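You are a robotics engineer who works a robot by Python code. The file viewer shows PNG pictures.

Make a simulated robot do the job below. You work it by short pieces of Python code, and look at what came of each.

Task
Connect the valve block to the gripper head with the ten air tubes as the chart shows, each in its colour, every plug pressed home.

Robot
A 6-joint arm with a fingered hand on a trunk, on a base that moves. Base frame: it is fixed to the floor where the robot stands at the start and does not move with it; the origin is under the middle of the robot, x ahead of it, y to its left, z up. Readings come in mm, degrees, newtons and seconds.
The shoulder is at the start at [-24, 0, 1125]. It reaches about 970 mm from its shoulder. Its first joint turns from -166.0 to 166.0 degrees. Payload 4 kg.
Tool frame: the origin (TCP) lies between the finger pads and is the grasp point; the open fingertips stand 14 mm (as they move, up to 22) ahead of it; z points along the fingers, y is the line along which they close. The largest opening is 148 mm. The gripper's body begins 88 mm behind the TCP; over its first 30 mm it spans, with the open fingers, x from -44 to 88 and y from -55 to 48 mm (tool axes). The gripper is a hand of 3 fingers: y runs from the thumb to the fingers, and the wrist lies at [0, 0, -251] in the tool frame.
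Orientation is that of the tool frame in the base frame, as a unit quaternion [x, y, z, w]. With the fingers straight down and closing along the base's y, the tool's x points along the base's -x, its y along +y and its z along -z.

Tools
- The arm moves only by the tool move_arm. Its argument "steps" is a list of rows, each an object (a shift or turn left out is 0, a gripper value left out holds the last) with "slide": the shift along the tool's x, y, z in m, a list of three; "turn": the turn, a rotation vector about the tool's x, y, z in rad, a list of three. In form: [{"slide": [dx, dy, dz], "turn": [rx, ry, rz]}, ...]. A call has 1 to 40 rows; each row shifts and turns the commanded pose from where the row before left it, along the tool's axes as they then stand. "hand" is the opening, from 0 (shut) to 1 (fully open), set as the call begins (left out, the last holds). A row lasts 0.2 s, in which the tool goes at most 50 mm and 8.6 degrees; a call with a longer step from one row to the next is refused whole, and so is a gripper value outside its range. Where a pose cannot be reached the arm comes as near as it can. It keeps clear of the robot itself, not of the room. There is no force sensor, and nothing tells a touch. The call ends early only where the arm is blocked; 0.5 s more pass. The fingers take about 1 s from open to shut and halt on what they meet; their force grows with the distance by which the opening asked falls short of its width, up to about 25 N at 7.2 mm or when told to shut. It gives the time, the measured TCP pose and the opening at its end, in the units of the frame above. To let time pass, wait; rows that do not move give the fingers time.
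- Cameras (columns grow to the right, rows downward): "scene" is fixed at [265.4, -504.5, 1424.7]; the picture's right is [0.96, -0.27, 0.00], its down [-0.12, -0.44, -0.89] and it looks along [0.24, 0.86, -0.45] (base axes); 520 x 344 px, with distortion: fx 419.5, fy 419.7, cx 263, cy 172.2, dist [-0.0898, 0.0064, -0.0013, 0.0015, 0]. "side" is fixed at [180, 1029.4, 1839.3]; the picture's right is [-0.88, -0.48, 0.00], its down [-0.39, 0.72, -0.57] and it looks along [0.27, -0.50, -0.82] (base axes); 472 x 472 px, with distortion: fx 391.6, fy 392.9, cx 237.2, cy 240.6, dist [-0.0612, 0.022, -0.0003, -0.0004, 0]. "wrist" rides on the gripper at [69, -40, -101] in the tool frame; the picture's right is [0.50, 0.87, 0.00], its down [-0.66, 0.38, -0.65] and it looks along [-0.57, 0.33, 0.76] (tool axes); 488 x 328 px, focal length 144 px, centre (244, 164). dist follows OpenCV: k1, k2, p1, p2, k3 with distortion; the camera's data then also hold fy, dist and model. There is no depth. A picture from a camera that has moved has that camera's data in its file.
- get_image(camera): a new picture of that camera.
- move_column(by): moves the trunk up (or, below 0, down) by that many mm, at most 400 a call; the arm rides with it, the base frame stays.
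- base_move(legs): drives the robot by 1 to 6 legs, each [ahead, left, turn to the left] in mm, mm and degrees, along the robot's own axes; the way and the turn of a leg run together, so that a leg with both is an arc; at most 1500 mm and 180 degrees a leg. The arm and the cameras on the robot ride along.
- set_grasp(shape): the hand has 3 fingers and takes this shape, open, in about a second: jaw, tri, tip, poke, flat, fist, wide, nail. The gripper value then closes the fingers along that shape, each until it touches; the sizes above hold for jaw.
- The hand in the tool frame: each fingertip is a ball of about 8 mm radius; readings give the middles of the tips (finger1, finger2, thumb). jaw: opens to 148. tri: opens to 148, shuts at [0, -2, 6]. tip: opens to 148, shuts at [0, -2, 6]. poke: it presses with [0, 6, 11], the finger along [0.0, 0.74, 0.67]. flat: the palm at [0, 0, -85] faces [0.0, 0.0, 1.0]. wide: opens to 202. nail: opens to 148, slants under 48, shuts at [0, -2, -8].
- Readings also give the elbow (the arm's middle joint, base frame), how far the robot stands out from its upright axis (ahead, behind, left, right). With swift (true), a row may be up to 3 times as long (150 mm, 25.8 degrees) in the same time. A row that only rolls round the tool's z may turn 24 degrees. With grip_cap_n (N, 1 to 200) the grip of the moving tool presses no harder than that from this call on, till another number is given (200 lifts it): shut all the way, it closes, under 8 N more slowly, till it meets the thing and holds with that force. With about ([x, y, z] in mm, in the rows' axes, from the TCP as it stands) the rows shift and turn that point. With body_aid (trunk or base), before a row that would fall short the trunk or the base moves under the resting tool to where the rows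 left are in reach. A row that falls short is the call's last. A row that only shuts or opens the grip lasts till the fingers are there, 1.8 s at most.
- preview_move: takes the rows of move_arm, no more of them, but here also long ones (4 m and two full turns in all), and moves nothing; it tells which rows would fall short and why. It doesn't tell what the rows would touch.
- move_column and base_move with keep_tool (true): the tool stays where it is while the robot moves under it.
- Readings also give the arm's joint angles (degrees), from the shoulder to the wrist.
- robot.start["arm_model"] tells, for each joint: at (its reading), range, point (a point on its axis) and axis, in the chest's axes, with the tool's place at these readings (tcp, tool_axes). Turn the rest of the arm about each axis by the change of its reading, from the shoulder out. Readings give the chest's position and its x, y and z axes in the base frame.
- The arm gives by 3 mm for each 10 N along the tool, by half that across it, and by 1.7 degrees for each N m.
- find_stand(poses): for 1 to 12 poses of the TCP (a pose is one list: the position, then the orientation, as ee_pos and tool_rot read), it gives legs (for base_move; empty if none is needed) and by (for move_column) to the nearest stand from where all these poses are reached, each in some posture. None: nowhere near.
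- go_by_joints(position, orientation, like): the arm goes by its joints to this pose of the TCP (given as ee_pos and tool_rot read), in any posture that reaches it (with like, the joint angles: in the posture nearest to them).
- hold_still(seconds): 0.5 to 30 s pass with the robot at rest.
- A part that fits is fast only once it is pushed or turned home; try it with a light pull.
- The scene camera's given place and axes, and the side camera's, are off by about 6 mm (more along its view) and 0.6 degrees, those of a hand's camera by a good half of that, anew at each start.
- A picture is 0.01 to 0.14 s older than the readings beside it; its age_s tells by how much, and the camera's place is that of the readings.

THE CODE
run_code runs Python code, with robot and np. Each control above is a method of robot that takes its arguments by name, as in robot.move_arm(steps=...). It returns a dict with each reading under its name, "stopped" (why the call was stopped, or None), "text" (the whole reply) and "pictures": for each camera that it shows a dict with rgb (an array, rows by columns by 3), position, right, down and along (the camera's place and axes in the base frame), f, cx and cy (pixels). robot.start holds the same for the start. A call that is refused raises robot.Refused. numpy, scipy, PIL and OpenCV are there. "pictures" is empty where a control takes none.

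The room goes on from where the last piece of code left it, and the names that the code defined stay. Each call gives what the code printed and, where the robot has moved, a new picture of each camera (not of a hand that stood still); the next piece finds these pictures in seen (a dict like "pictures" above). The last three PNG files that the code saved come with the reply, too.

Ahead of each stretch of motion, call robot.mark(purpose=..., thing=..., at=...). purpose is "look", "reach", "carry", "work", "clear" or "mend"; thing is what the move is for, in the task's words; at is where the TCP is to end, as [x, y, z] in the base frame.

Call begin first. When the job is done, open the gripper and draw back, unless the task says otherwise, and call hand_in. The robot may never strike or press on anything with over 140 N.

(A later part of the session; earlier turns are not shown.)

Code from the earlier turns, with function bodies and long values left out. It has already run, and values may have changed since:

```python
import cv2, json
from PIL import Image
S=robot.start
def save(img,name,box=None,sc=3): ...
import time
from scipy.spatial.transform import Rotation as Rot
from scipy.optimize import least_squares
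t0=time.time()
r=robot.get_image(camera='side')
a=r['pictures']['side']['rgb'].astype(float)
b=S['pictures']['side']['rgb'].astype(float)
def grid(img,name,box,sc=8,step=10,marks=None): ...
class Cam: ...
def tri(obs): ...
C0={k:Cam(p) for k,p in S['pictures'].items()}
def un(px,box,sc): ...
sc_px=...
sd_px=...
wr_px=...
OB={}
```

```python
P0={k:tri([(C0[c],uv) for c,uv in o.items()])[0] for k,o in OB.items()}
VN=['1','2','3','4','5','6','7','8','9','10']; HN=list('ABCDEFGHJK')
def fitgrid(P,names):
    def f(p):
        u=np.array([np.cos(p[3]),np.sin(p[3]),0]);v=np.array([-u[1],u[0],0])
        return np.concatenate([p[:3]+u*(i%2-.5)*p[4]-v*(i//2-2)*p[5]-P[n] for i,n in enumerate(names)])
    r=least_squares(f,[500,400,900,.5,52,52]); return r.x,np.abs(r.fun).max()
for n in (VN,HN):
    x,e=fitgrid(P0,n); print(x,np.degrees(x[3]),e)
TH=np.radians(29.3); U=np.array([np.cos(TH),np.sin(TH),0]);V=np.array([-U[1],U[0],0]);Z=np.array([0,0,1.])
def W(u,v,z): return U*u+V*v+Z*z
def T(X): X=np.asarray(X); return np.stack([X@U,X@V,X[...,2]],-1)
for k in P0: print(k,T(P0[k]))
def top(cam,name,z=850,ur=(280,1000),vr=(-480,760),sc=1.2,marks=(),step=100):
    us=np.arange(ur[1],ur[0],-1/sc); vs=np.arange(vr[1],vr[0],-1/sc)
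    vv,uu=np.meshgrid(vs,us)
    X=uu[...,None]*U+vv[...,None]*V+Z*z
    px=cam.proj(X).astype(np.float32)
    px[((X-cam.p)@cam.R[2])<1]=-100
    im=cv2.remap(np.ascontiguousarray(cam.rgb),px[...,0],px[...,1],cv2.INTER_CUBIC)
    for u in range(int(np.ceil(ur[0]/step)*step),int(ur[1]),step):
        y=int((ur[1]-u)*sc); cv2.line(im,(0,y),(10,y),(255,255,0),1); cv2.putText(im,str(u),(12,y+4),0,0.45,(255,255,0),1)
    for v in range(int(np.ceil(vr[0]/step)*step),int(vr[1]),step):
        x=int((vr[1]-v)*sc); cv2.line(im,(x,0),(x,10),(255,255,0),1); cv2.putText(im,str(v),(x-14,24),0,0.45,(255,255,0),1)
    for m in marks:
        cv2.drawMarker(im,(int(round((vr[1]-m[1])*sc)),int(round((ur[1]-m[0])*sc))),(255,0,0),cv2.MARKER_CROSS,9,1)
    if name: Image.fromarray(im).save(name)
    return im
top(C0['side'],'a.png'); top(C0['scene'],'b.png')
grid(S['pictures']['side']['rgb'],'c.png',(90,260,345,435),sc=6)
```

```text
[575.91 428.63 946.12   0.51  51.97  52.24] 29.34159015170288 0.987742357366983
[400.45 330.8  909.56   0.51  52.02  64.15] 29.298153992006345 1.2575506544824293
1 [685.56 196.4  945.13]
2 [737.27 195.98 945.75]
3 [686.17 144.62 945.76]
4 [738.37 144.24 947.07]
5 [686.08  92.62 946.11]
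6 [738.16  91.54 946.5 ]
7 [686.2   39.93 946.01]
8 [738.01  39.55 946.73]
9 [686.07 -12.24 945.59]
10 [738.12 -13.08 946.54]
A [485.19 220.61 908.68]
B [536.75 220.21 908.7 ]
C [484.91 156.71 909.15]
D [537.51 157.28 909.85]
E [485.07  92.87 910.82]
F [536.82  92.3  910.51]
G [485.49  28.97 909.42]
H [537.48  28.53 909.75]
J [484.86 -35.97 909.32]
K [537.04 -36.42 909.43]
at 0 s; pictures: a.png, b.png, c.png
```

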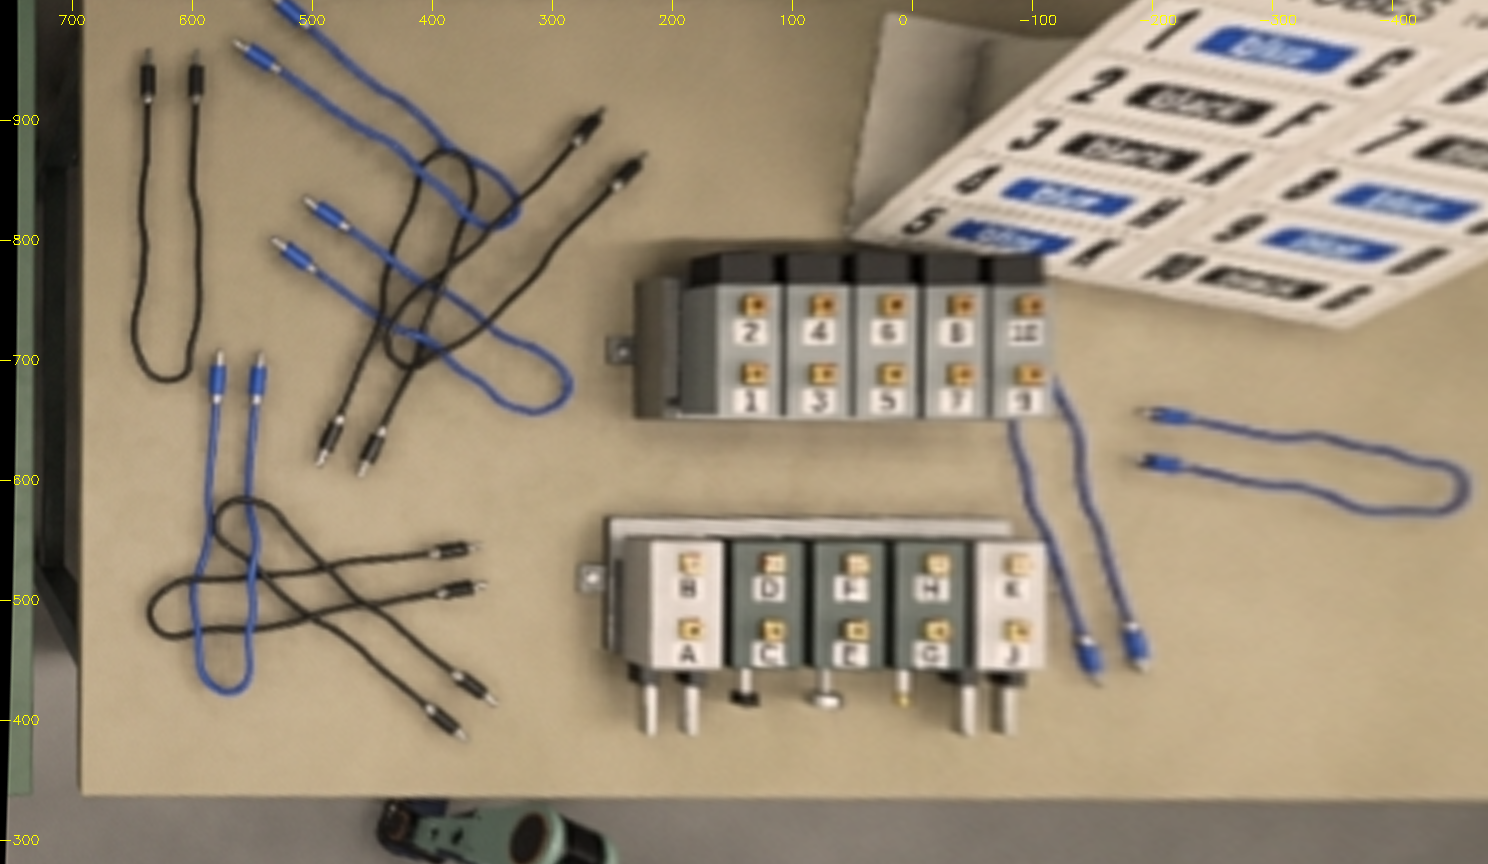

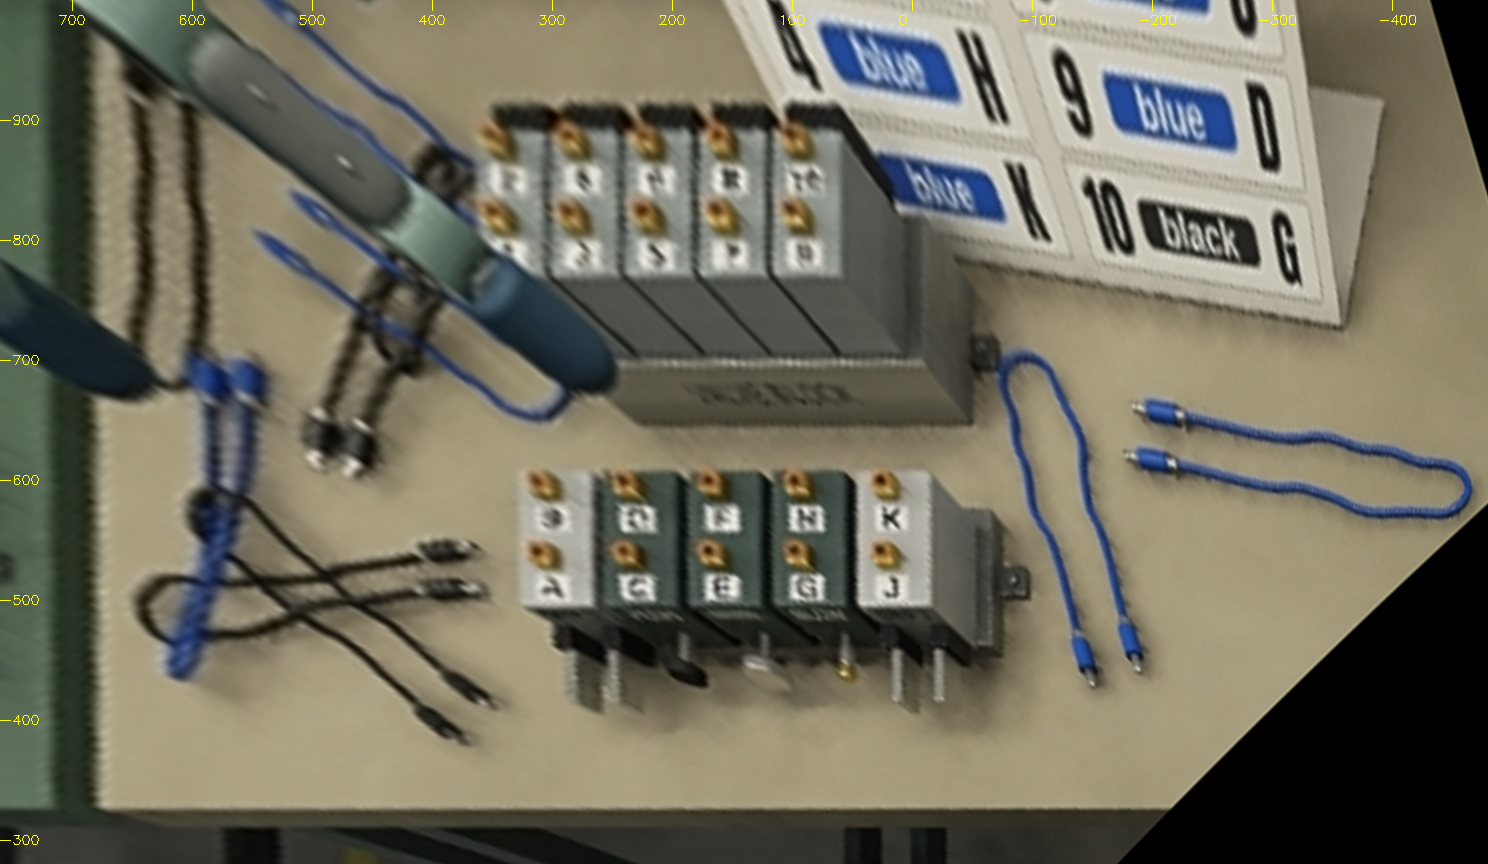

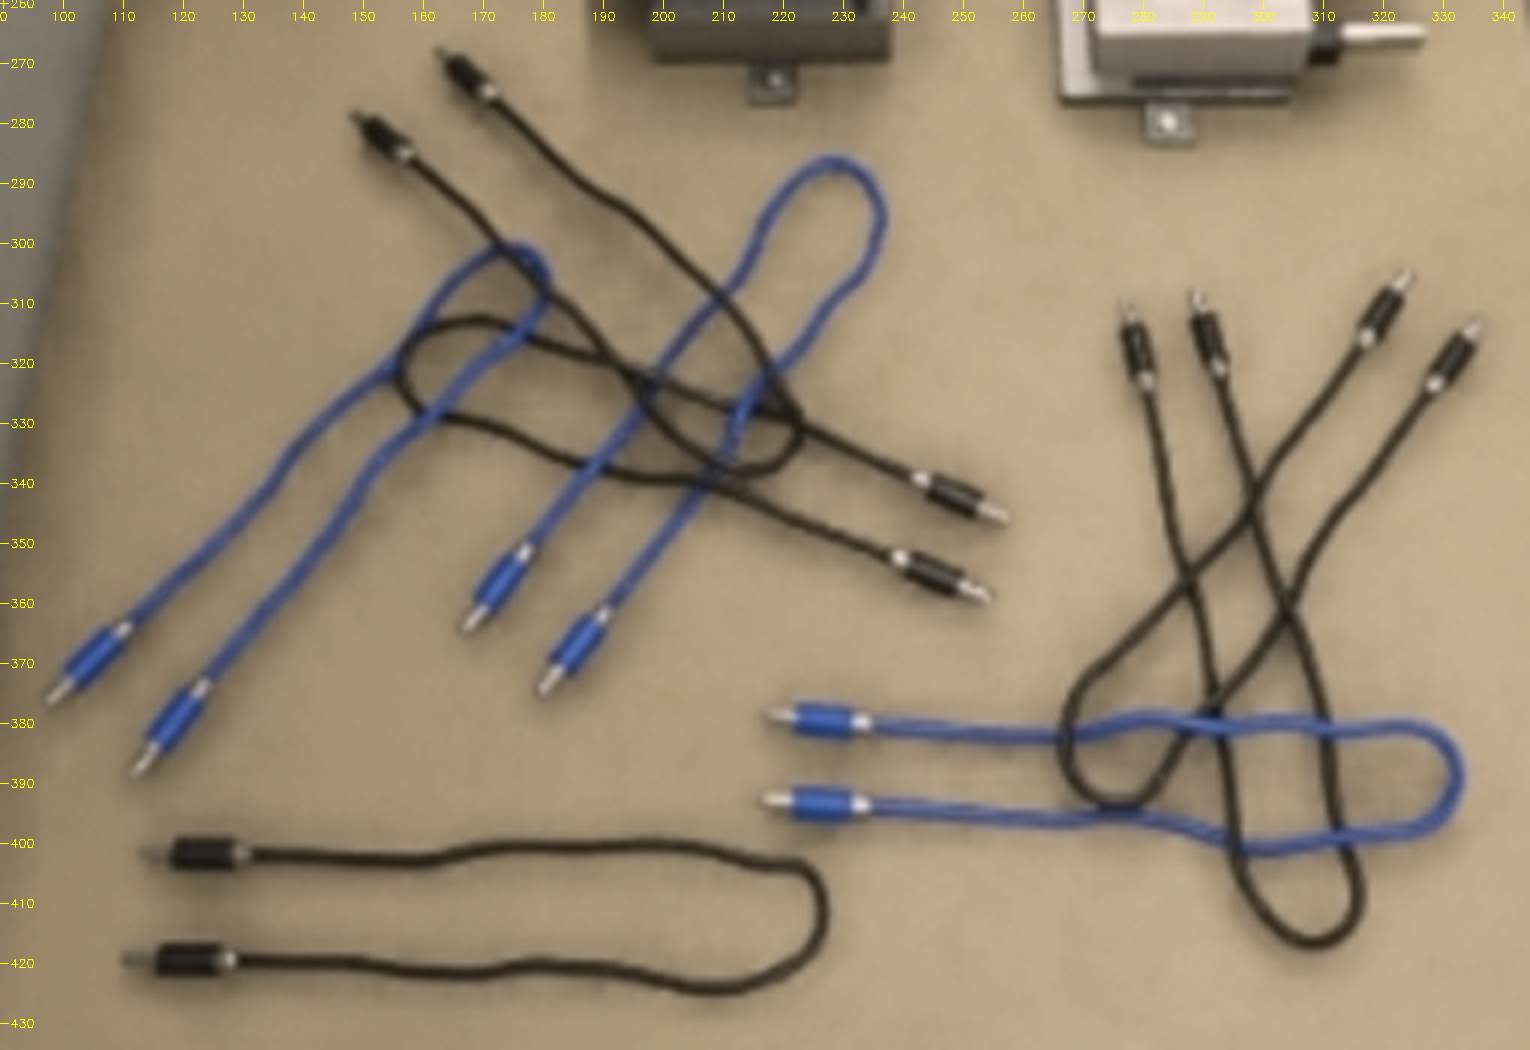

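```python
AM=S['arm_model']; JI=[0,1,3,4,5,6]
Q0=np.array(AM['at'])[JI]; PT=np.array(AM['point'])[JI]; AX=np.array(AM['axis'])[JI]; AX/=np.linalg.norm(AX,axis=1)[:,None]
RG=np.array(AM['range'])[JI]
TCP0=np.array(AM['tcp']); TA0=np.array(AM['tool_axes']).T
def ortho(R):
    a,_,b=np.linalg.svd(R); return a@b
TA0=ortho(TA0)
def rv(v):
    return cv2.Rodrigues(np.asarray(v,float))[0]
def lg(R): return Rot.from_matrix(R).as_rotvec()
def fk(q,ch):
    R=ch[1].copy(); t=ch[0].copy(); pts=[];axs=[]
    for i in range(6):
        pts.append(R@PT[i]+t); axs.append(R@AX[i])
        Ri=rv(AX[i]*np.radians(q[i]-Q0[i])); t=t+R@(PT[i]-Ri@PT[i]); R=R@Ri
    return R@TCP0+t,R@TA0,np.array(pts),np.array(axs)
def ik(p,R,q,ch,it=40):
    q=np.array(q,float)
    for k in range(it):
        pp,RR,pts,axs=fk(q,ch); e=np.r_[p-pp,200*lg(R@RR.T)]
        if np.linalg.norm(e)<0.05: return q,True
        J=np.vstack([np.cross(axs,pp-pts).T,200*axs.T])
        dq=np.linalg.solve(J.T@J+25*np.eye(6),J.T@e); m=np.abs(dq).max()
        if m>0.4: dq*=0.4/m
        q+=np.degrees(dq)
    return q,False
def chest(r): return (np.array(r['chest position'],float),ortho(np.array(r['chest axes']).T))
def qj(r): return np.array(r['joint angles'])[JI]
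def pose(r): return np.array(r['ee_pos'],float),Rot.from_quat(r['tool_rot']).as_matrix()
def wrap(a): return (a+180)%360-180
def marg(q): return np.minimum(q-RG[:,0],RG[:,1]-q)
def allik(p,R,ch):
    out=[]
    w=ch[1].T@(p-251*R[:,2]-ch[0]); az=-np.degrees(np.arctan2(w[1],w[0]-30))
    for s in ([az,30,80,0,60,0],[az,30,80,90,60,0],[az,30,80,-90,60,0],[az,30,80,0,60,170]):
        q,ok=ik(p,R,s,ch,60)
        if ok:
            q=wrap(q)
            for qq in (q,wrap(q*[1,1,1,1,-1,1]+[0,0,0,180,0,180])):
                qq,ok=ik(p,R,qq,ch)
                if ok: out.append(wrap(qq))
            break
    return out
last=S; CH=chest(S)
print(fk(qj(S),CH)[:3])
def Rg(d,n,a):
    a=np.radians(a); d=np.array(d,float);d/=np.linalg.norm(d); n=np.array(n,float); n=n-d*(n@d); n/=np.linalg.norm(n)
    return np.stack([np.cross(d,n),-np.cos(a)*d-np.sin(a)*n,np.sin(a)*d-np.cos(a)*n],1)
def hd(deg): return U*np.cos(np.radians(deg))+V*np.sin(np.radians(deg))
for nm,p,R in [('R1',W(450,-147,856),Rg(hd(195),Z,50)),('R2',W(615,-207,856),Rg(hd(82),Z,50)),('4',P0['4']+20*Z,Rg(-Z,-U,50)),('H',P0['H']+20*Z,Rg(-Z,-U,50)),('A',P0['A']+20*Z,Rg(-Z,-U,50))]:
    print(nm,[(q.round(),marg(q).min().round()) for q in allik(p,R,CH)])
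print('foot',T(C0['side'].onz((366,334),20)),T(C0['side'].onz((381,303),20)))
print('knee',tri([(C0['side'],np.array([364,295.])),(C0['wrist'],np.array([295,8.]))]))
for nm,p,R in [('far',W(1000,520,856),Rg(hd(53),Z,50)),('far2',W(940,600,856),Rg(hd(0),Z,50)),('far3',W(860,240,856),Rg(hd(-50),Z,50))]:
    try: print(nm,robot.find_stand(poses=[list(p)+list(Rot.from_matrix(R).as_quat())]))
    except Exception as e: print(e)
grid(S['pictures']['side']['rgb'],'a.png',(320,0,472,350),sc=4,step=20)
grid(S['pictures']['scene']['rgb'],'b.png',(120,0,300,190),sc=6)
```

```text
(array([ 345.89,  -11.02, 1221.4 ]), array([[-1.,  0.,  0.],
       [ 0.,  1.,  0.],
       [-0.,  0., -1.]]), array([[ -46.21,    0.1 ,  958.4 ],
       [ -24.06,    0.1 , 1124.43],
       [  -0.44,    0.99, 1500.03],
       [ 115.26,   -2.89, 1516.42],
       [ 345.91,  -11.15, 1472.01],
       [ 345.93,  -11.12, 1401.99]]))
R1 [(array([-20.,  66.,  55., -21.,  99., -18.]), np.float64(16.0)), (array([-20.,  66.,  55., 159., -99., 162.]), np.float64(5.0))]
R2 []
4 [(array([-42.,  45.,  76., -42.,  18.,  47.]), np.float64(71.0)), (array([ -42.,   45.,   76.,  138.,  -18., -133.]), np.float64(26.0))]
H [(array([-32.,  25., 126.,  15., -18., -15.]), np.float64(21.0)), (array([ -32.,   25.,  126., -165.,   18.,  165.]), np.float64(-1.0))]
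A [(array([ -61.,   28.,  125., -117.,   28.,  141.]), np.float64(22.0)), (array([-61.,  28., 125.,  63., -28., -39.]), np.float64(22.0))]
foot [ 21.96 117.59  20.  ] [-88.04 -46.31  20.  ]
knee (array([ 61.06,  99.81, 322.82]), [array([0.18, 0.03]), array([-0.1 ,  0.23])])
far {'stopped': None, 'text': 'legs: [[225.0, 375.0, 0.0], [0.0, 0.0, 30.0]]\nby: -200.0', 'legs': [[225.0, 375.0, 0.0], [0.0, 0.0, 30.0]], 'by': -200.0, 'pictures': {}}
far2 {'stopped': None, 'text': 'legs: [[0.0, 450.0, 0.0]]\nby: 0.0', 'legs': [[0.0, 450.0, 0.0]], 'by': 0.0, 'pictures': {}}
far3 {'stopped': None, 'text': 'legs: [[75.0, 300.0, 0.0]]\nby: 0.0', 'legs': [[75.0, 300.0, 0.0]], 'by': 0.0, 'pictures': {}}
at 0 s; pictures: scene, wrist, side, a.png, b.png
```

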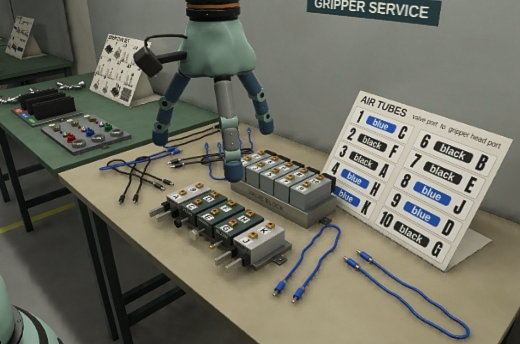

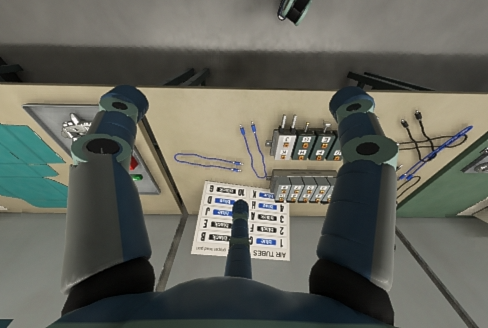

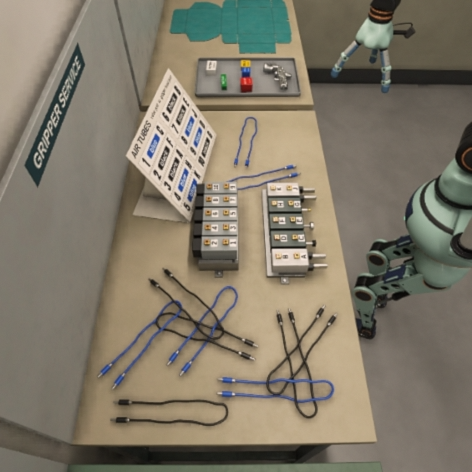

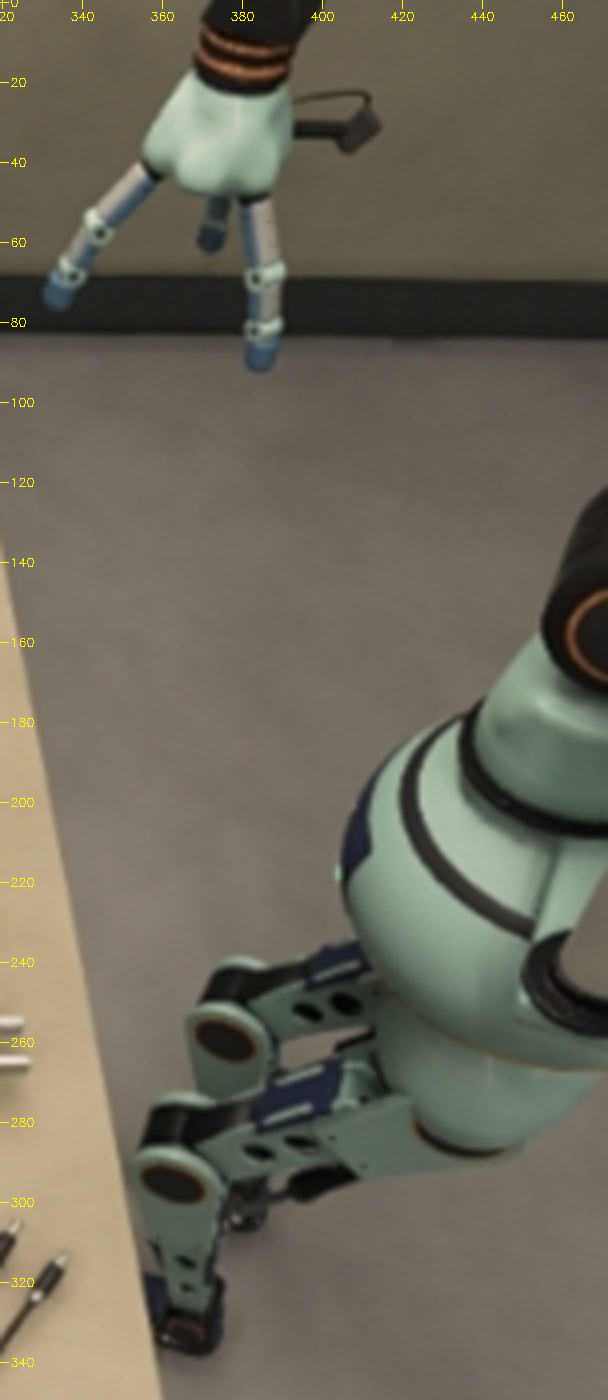

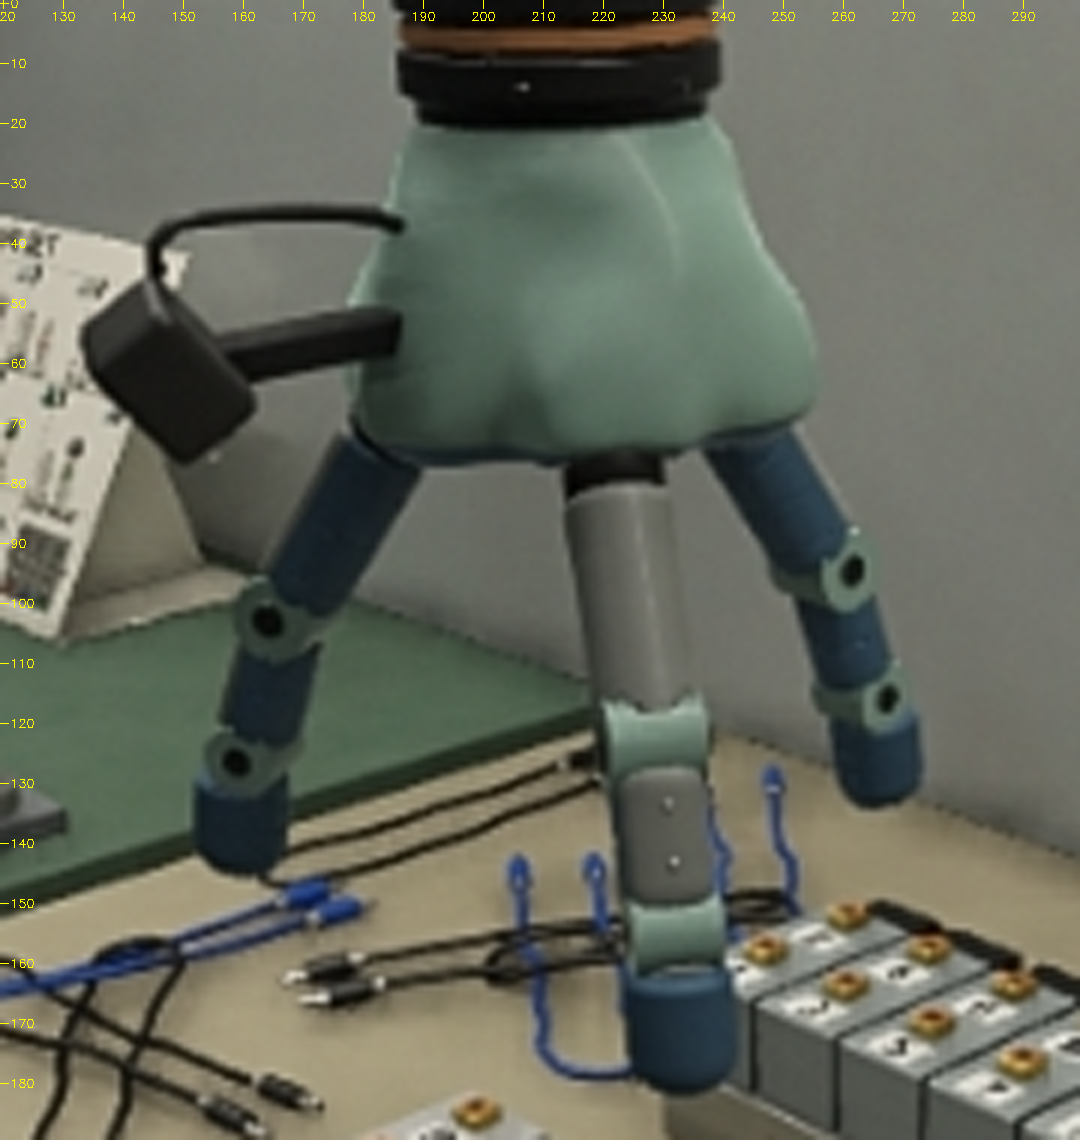

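```python
def t2(a,b): 
    X,e=tri([(C0['scene'],un(a,(0,0),3)),(C0['side'],un(b,(0,0),3))]); return T(X),e
print('chart TL',t2((1081,272),(378,466)));print('chart TR',t2((1539,419),(506,205)));print('chart BR',t2((1336,814),(650,408)))
print('chart BL',T(C0['side'].onz(un((568,665),(0,0),3),847)),'back',T(C0['side'].onz(un((400,642),(0,0),3),847)),T(C0['scene'].onz(un((1476,720),(0,0),3),847)))
print('wall',T(C0['side'].onz(un((218,1333),(0,0),3),846)),T(C0['side'].onz(un((420,335),(0,0),3),846)), 'front',T(C0['side'].onz(un((944,334),(0,0),3),846)),T(C0['side'].onz(un((1129,1323),(0,0),3),846)))
# block corners
for nm,a,z in [('V base front right bottom',(1168,620),846),('V base front left bottom',(637,342),846),('H plate right front',(815,915),846),('H plate right back',(1062,752),846),('jaw',(603,897),865)]:
    print(nm,T(C0['scene'].onz(un(a,(140,140),7),z)))
for nm,a,z in [('V top fr',(1158,378),941),('V top br',(1368,262),941),('H top fr',(778,765),904),('H top br',(1013,628),904)]:
    print(nm,T(C0['scene'].onz(un(a,(140,140),7),z)))
grid(S['pictures']['scene']['rgb'],'a.png',(265,240,385,310),sc=12,step=5)
```

```text
chart TL (array([ 948.48,   30.08, 1113.84]), [array([ 0.19, -0.18]), array([0.16, 0.22])])
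chart TR (array([ 873.48, -383.42, 1113.15]), [array([-0.61,  0.59]), array([-0.22, -0.48])])
chart BR (array([ 727.52, -357.89,  849.33]), [array([-1.28,  0.83]), array([-0.52, -0.67])])
chart BL [805.28  49.41 847.  ] back [989.26  15.67 847.  ] [ 922.18 -390.77  847.  ]
wall [1040.48  689.34  846.  ] [1037.92 -510.96  846.  ] front [ 333.63 -503.4   846.  ] [337.73 690.48 846.  ]
V base front right bottom [652.51 -45.24 846.  ]
V base front left bottom [651.74 234.14 846.  ]
H plate right front [457.99 -71.18 846.  ]
H plate right back [570.52 -69.51 846.  ]
jaw [403.8  -38.32 865.  ]
V top fr [648.8  -38.08 941.  ]
V top br [765.94 -37.17 941.  ]
H top fr [448.86 -65.96 904.  ]
H top br [548.18 -66.7  904.  ]
at 0 s; pictures: a.png
```

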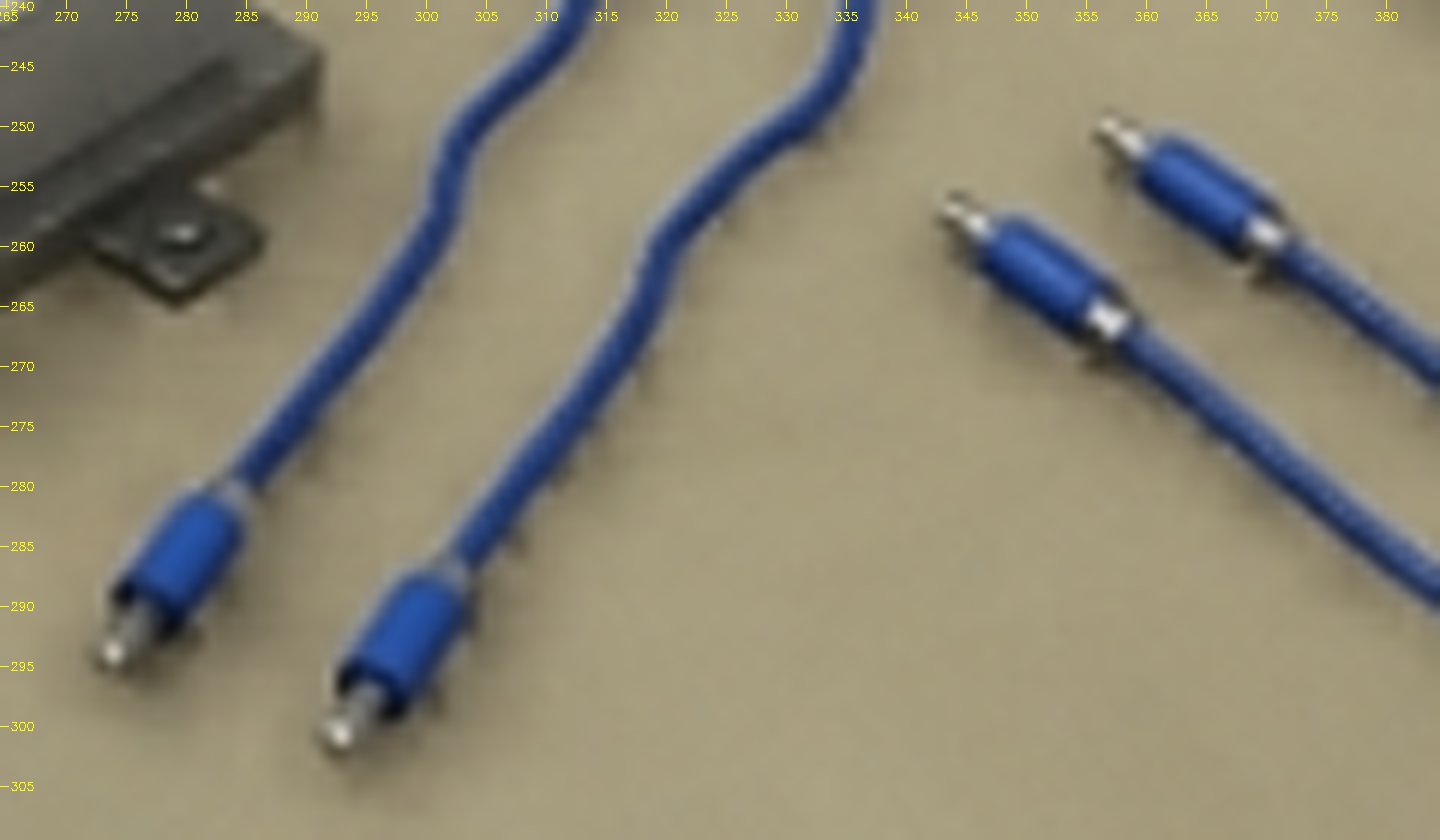

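```python
from scipy.interpolate import CubicSpline, PchipInterpolator
from scipy.spatial.transform import RotationSpline, Slerp
import pickle
LOG=[]; cmd=pose(S); HAND=1.0
def rec(r,tag=''):
    global last,CH
    last=r; CH=chest(r)
    e={'tag':tag,'r':{k:v for k,v in r.items() if k!='pictures'},'cmd':(cmd[0].copy(),cmd[1].copy()),'pics':dict(r.get('pictures',{}))}
    LOG.append(e); return len(LOG)-1
rec(S,'start')
def dense(wps,n=60):
    P=np.array([w[0] for w in wps]); Rs=Rot.from_matrix([w[1] for w in wps])
    L=np.maximum(np.linalg.norm(np.diff(P,axis=0),axis=1),(Rs[1:]*Rs[:-1].inv()).magnitude()*300)+1e-6
    t=np.r_[0,np.cumsum(L)]; tt=np.linspace(0,t[-1],n*(len(wps)-1)+1)
    if len(wps)==2: return list(zip(P[0]+np.outer(tt/t[-1],P[1]-P[0]),Slerp(t,Rs)(tt).as_matrix()))
    Pt=PchipInterpolator(t,T(P))(tt); Pp=Pt[:,:1]*U+Pt[:,1:2]*V+Pt[:,2:]*Z
    rr=PchipInterpolator(t,np.vstack([np.zeros(3),np.cumsum((Rs[1:]*Rs[:-1].inv()).magnitude())[:,None]*np.ones(3)])[:,0])(tt)
    cum=np.r_[0,np.cumsum((Rs[1:]*Rs[:-1].inv()).magnitude())]+1e-9*np.arange(len(t))
    Rr=Slerp(cum,Rs)(np.clip(rr,cum[0],cum[-1])).as_matrix()
    return list(zip(Pp,Rr))
def resample(D,v=40,w=7,ease=True):
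    P=np.array([d[0] for d in D]); Rs=Rot.from_matrix([d[1] for d in D])
    c=np.r_[0,np.cumsum(np.maximum(np.linalg.norm(np.diff(P,axis=0),axis=1)/v,np.degrees((Rs[1:]*Rs[:-1].inv()).magnitude())/w)+1e-9)]
    n=max(1,int(np.ceil(c[-1]))); wts=np.ones(n)
    if ease and c[-1]>2:
        wts=np.r_[.5,np.ones(max(1,int(np.ceil(c[-1]-1.35)))),.6,.25]
    s=np.clip(np.cumsum(wts)/wts.sum()*c[-1],0,c[-1])
    Pp=np.stack([np.interp(s,c,P[:,i]) for i in range(3)],1); Rr=Slerp(c,Rs)(s).as_matrix()
    return list(zip(Pp,Rr))
def torows(ps,c0=None):
    p,R=c0 or cmd; rows=[]
    for pp,RR in ps:
        rows.append({'slide':[float(x) for x in R.T@(pp-p)/1000],'turn':[float(x) for x in lg(R.T@RR)]}); p,R=pp,RR
    return rows
# obstacles in table frame
ZT=846.
BOX={'valve':([649,-46,ZT],[772,234,942]),'head':([448,-70,ZT],[571,254,905]),'jaws':([400,-66,ZT],[450,250,890]),'table':([333,-1500,780],[1045,1500,ZT]),'wall':([1040,-2000,0],[1200,2000,2500])}
CHP=np.array([[805,49,847],[727.5,-358,847],[948,30,1114],[873,-383,1114]])
chartpts=np.array([CHP[0]+a*(CHP[1]-CHP[0])+b*(CHP[2]-CHP[0]) for a in np.linspace(0,1,42) for b in np.linspace(0,1,30)])
def handsph(r=23):
    s=[]
    for ang in (30,150,270):
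        e=np.array([np.cos(np.radians(ang)),np.sin(np.radians(ang)),0])
        for rr,zz,rad in [(r,6,8),(r+1,-10,10),(r+12,-35,10),((r+12+38)/2+3,-60,10),(38,-85,11)]: s.append(np.r_[e*rr+[0,0,zz],rad])
    s+=[[0,0,-110,46],[0,0,-150,36],[0,0,-190,40],[0,0,-250,52],[76,-44,-110,22],[55,-32,-112,10]]
    return np.array(s,float)
def clear(p,R,q=None,ch=None,r=23,skiptip=True):
    hs=handsph(r); X=p+hs[:,:3]@R.T; rad=hs[:,3]; lab=['tip' if (i<15 and i%5<2) else 'fing' if i<15 else 'cam' if i>=19 else 'palm' for i in range(len(hs))]
    if q is not None:
        pts=fk(q,ch or CH)[2]
        ex=[pts[2]+(pts[4]-pts[2])*a for a in np.linspace(0,1,6)]+[pts[1]+(pts[2]-pts[1])*a for a in np.linspace(.3,1,4)]
        X=np.vstack([X,ex]); rad=np.r_[rad,[55]*10]; lab+=['arm']*10
    Xt=T(X); best=(1e9,'')
    for nm,(lo,hi) in BOX.items():
        d=np.linalg.norm(np.maximum(0,np.maximum(np.array(lo)-Xt,Xt-np.array(hi))),axis=1)-rad
        if skiptip: d=np.where(np.array(lab)=='tip',1e9,d)
        i=d.argmin()
        if d[i]<best[0]: best=(d[i],nm+':'+lab[i])
    d=np.linalg.norm(Xt[:,None]-chartpts[None],axis=2).min(1)-rad; i=d.argmin()
    if d[i]<best[0]: best=(d[i],'chart:'+lab[i])
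    return best
def check(ps,q=None,ch=None,verbose=True):
    q=qj(last) if q is None else q; ch=ch or CH; mm=1e9; md=0; cl=(1e9,''); okk=True; j5=1e9
    for p,R in ps:
        q2,ok=ik(p,R,q,ch); okk&=ok; md=max(md,np.abs(q2-q).max()); q=q2; mm=min(mm,marg(q).min()); cl=min(cl,clear(p,R,q,ch)); j5=min(j5,abs(q[4]))
    if verbose: print('rows',len(ps),'ik',okk,'margin %.0f maxdq %.0f min|j5| %.0f'%(mm,md,j5),'clear %.0f %s'%cl,'q',q.round())
    return okk and mm>0.5,md,cl,q
def report(r):
    p,R=pose(r); print('t=%.1f'%r['time'],'stop:',r['stopped'],'TCP(uvz)',T(p),'err(uvz)',T(p-cmd[0]),'rot',np.degrees(T(lg(R@cmd[1].T))),'w',r['grip_width'],r['fingertips'],'q',qj(r).round())
def run(ps,hand=None,tag='',force=False,quiet=False,**kw):
    global cmd,HAND
    ok,md,cl,q=check(ps,verbose=not quiet)
    if not force and (not ok or md>25 or cl[0]<0): raise RuntimeError('path not ok %s %s %s'%(ok,md,cl))
    for i in range(0,len(ps),40):
        seg=ps[i:i+40]; args=dict(steps=torows(seg),**kw)
        if hand is not None: args['hand']=float(hand); HAND=hand
        r=robot.move_arm(**args); cmd=(seg[-1][0].copy(),seg[-1][1].copy()); k=rec(r,tag)
        if r['stopped']: 
            report(r); print(r['text']); cmd=pose(r); raise RuntimeError('stopped')
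    report(r); return k
def plan(*wps,v=40,w=7): return resample(dense([cmd]+list(wps)),v,w)
def shot(k=None,cams=('wrist','scene','side')):
    k=len(LOG)-1 if k is None else k
    for c in cams: LOG[k]['pics'][c]=robot.get_image(camera=c)['pictures'][c]
    return k
PINCH=np.array([0,8.4,6.])
def at(pt,R,loc=PINCH): return (np.array(pt,float)-R@loc,R)
tipA=C0['scene'].onz((273.3,294.5),852.5); rearA=C0['scene'].onz((284.2,280.5),852.5)
tipB=C0['scene'].onz((292.3,301.3),852.5); rearB=C0['scene'].onz((302.3,287.0),852.5)
print(T(tipA),T(rearA),T(tipB),T(rearB))
dA=(tipA-rearA)/np.linalg.norm(tipA-rearA); RA=Rg(dA,Z,50)
pre=at(rearA+dA*10+Z*50,RA)
ps=plan(pre); check(ps)
print(robot.preview_move(steps=torows(ps))['text'])
robot.mark(purpose='reach',thing='blue tube, first plug',at=[float(x) for x in pre[0]])
n=len(ps); k=run(ps[:n//2],hand=0.2,tag='way1'); print(LOG[k]['pics'].keys()); shot()
save(LOG[k]['pics']['wrist']['rgb'],'a.png'); save(LOG[k]['pics']['scene']['rgb'],'b.png')
```

```text
[ 426.79 -151.85  852.5 ] [ 471.08 -139.5   852.5 ] [ 439.05 -189.89  852.5 ] [ 482.34 -177.59  852.5 ]
rows 12 ik True margin 10 maxdq 10 min|j5| 75 clear 27 head:fing q [-21.  61.  54. -21. 105. -20.]
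every row is in reach
fingertips at the last pose, as now bent (base frame): [[437.0, 167.0, 877.0], [537.0, 67.0, 877.0], [431.0, 61.0, 971.0]]
rows 6 ik True margin 36 maxdq 10 min|j5| 75 clear 184 head:fing q [-17.  21.  95. -19.  79. -43.]
t=1.8 stop: None TCP(uvz) [ 382.67 -159.36 1057.7 ] err(uvz) [-0.4  -0.02 -0.36] rot [0.07 0.08 0.08] w 41.2 [[21.2, 12.1, 6.0], [-22.4, 12.4, 6.4], [-0.5, -31.3, 6.4]] q [-17.  21.  95. -19.  79. -43.]
dict_keys([])
at 2 s; pictures: scene, wrist, side, a.png, b.png
```

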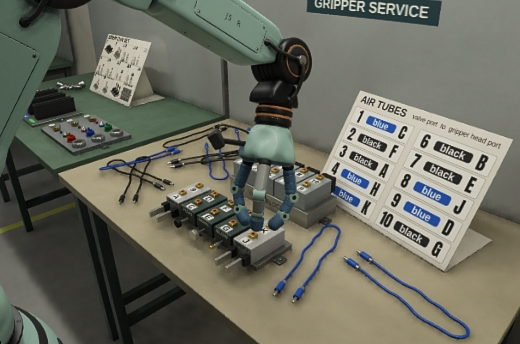

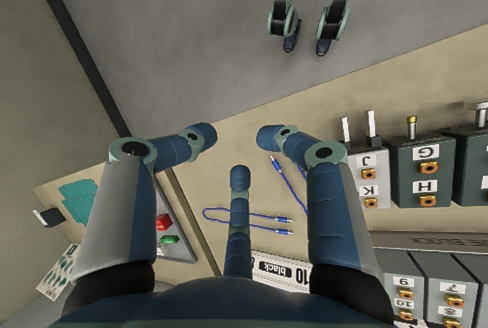

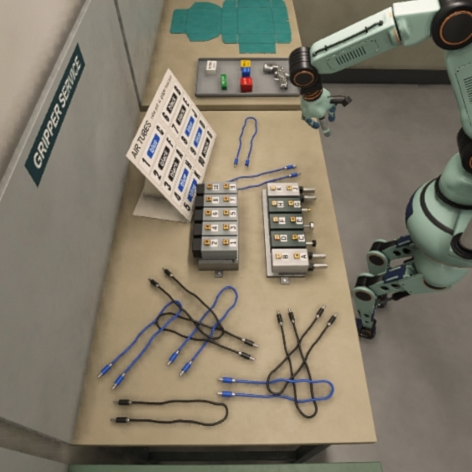

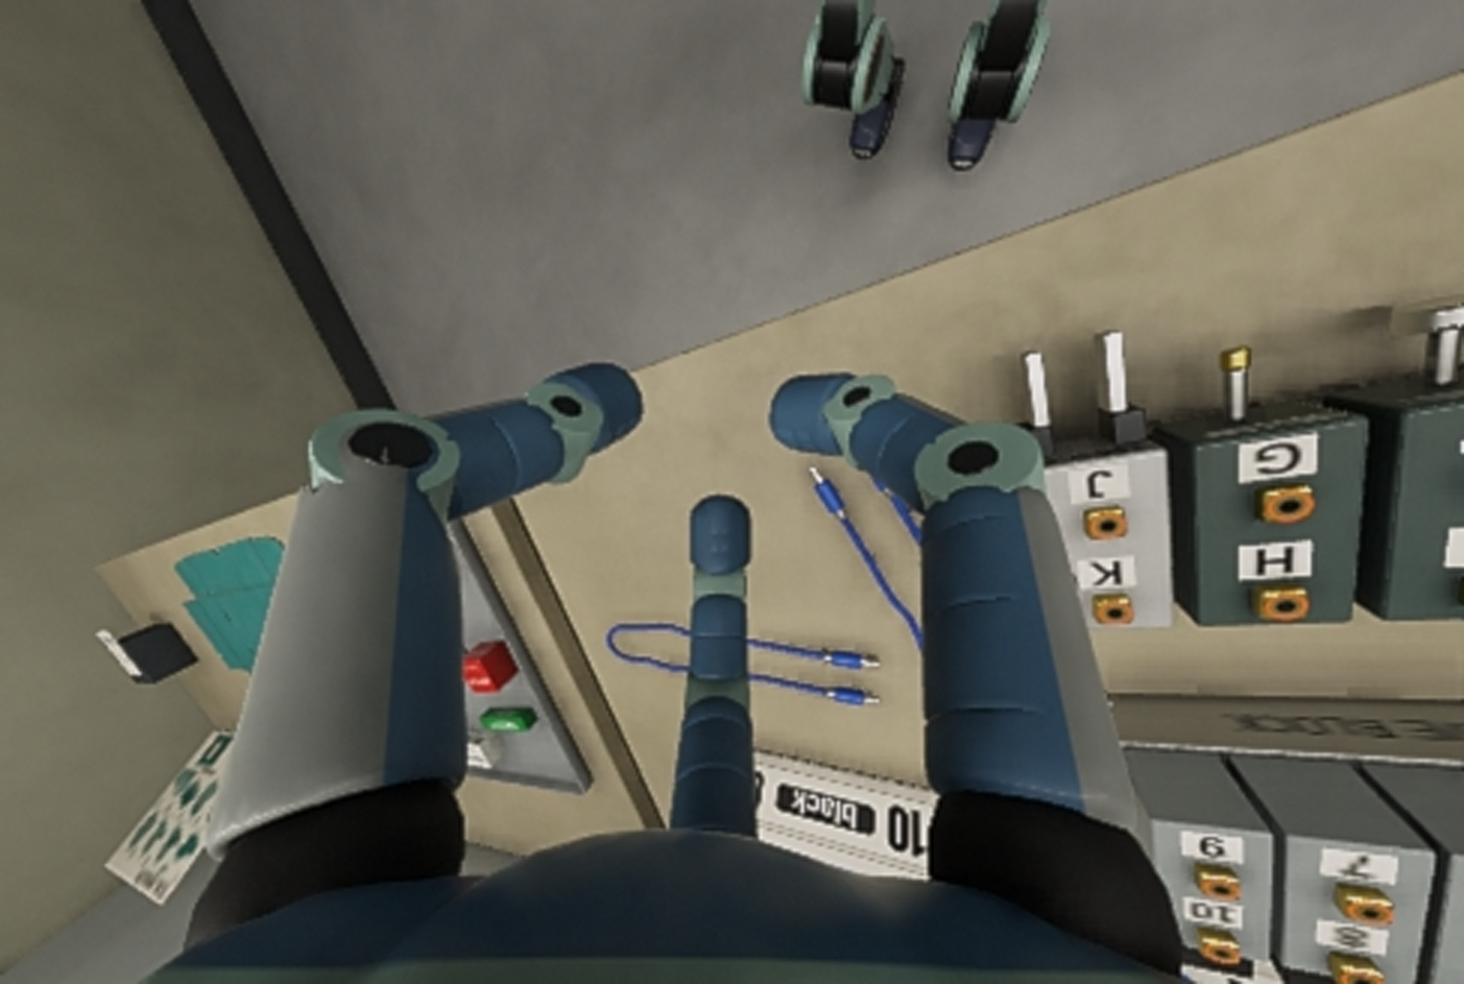

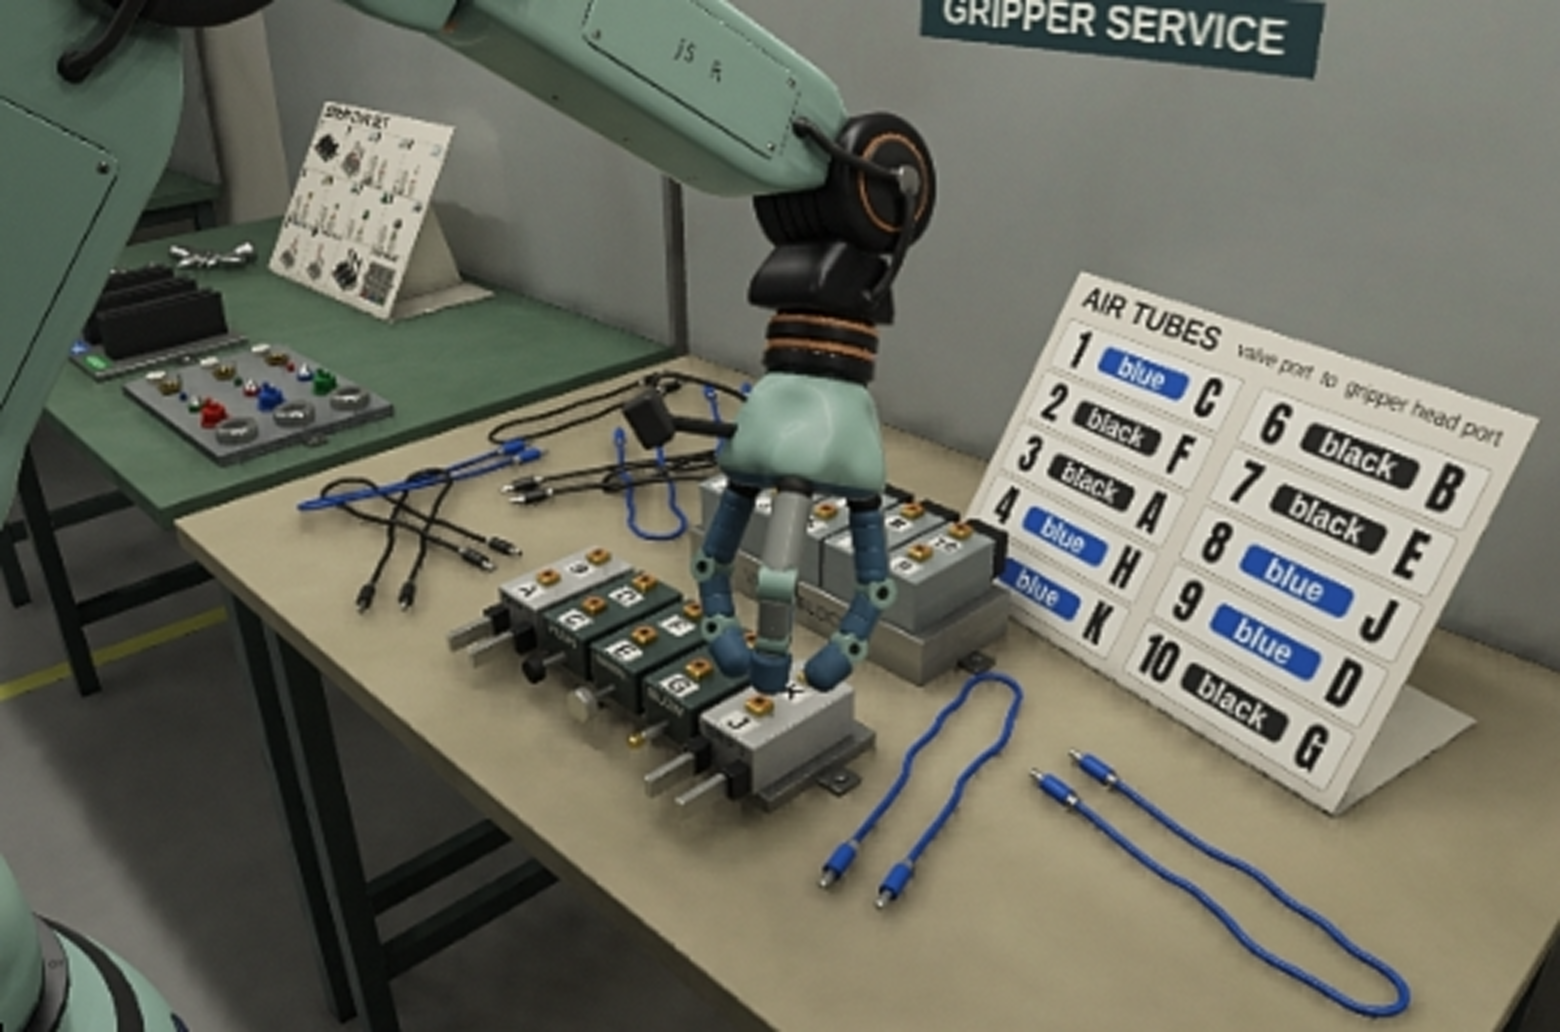

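```python
k=len(LOG)-1
print(LOG[k]['r']['text'])
def wcam_tool(k):
    c=Cam(LOG[k]['pics']['wrist']); p,R=pose(LOG[k]['r']); return R.T@(c.p-p), c.R@R
for i in (0,k): print(np.array2string(np.vstack(wcam_tool(i)),precision=4))
p,R=pose(last); tips=p+np.array(last['fingertips'])@R.T
cw=Cam(LOG[k]['pics']['wrist']); cs=Cam(LOG[k]['pics']['scene'])
grid(cw.rgb,'a.png',(90,105,360,240),sc=6,marks=cw.proj(tips))
grid(cs.rgb,'b.png',(200,120,310,240),sc=9,marks=cs.proj(tips))
grid(cw.rgb,'c.png',(340,140,488,328),sc=6,marks=cw.proj(np.array(list(P0.values()))))
```

```text
time: 1.8
ee_pos: [411.7, 48.3, 1057.7]
tool_rot: [0.192, 0.953, -0.216, -0.09]
grip_width: 41.2
shape: jaw
fingertips: [[21.2, 12.1, 6.0], [-22.4, 12.4, 6.4], [-0.5, -31.3, 6.4]]
joint angles: [-16.9, 20.8, 0.0, 95.1, -19.2, 79.3, -42.7]
elbow: [180.5, 49.3, 1437.4]
joints allow a turn about the tool's z of: [210.0, -130.0]
trunk travel left (down, up): [-275.0, 42.0]
robot x, y, heading: [1.7, -0.2, 0.0]
stands out: [535.0, 278.0, 363.0, 260.0]
chest position: [-54.3, -0.2, 1128.4]
chest axes: [[0.9913, 0.0001, -0.1318], [0.0, 1.0, 0.0003], [0.1318, -0.0003, 0.9913]]
[[  67.4167  -41.6351 -100.1351]
 [   0.5026    0.8645   -0.0001]
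 [  -0.6546    0.3805   -0.6532]
 [  -0.5647    0.3284    0.7572]]
[[ 68.216  -39.4092 -98.8981]
 [  0.4997   0.8662  -0.0003]
 [ -0.6541   0.3771  -0.6557]
 [ -0.5679   0.3278   0.755 ]]
at 2 s; pictures: a.png, b.png, c.png
```

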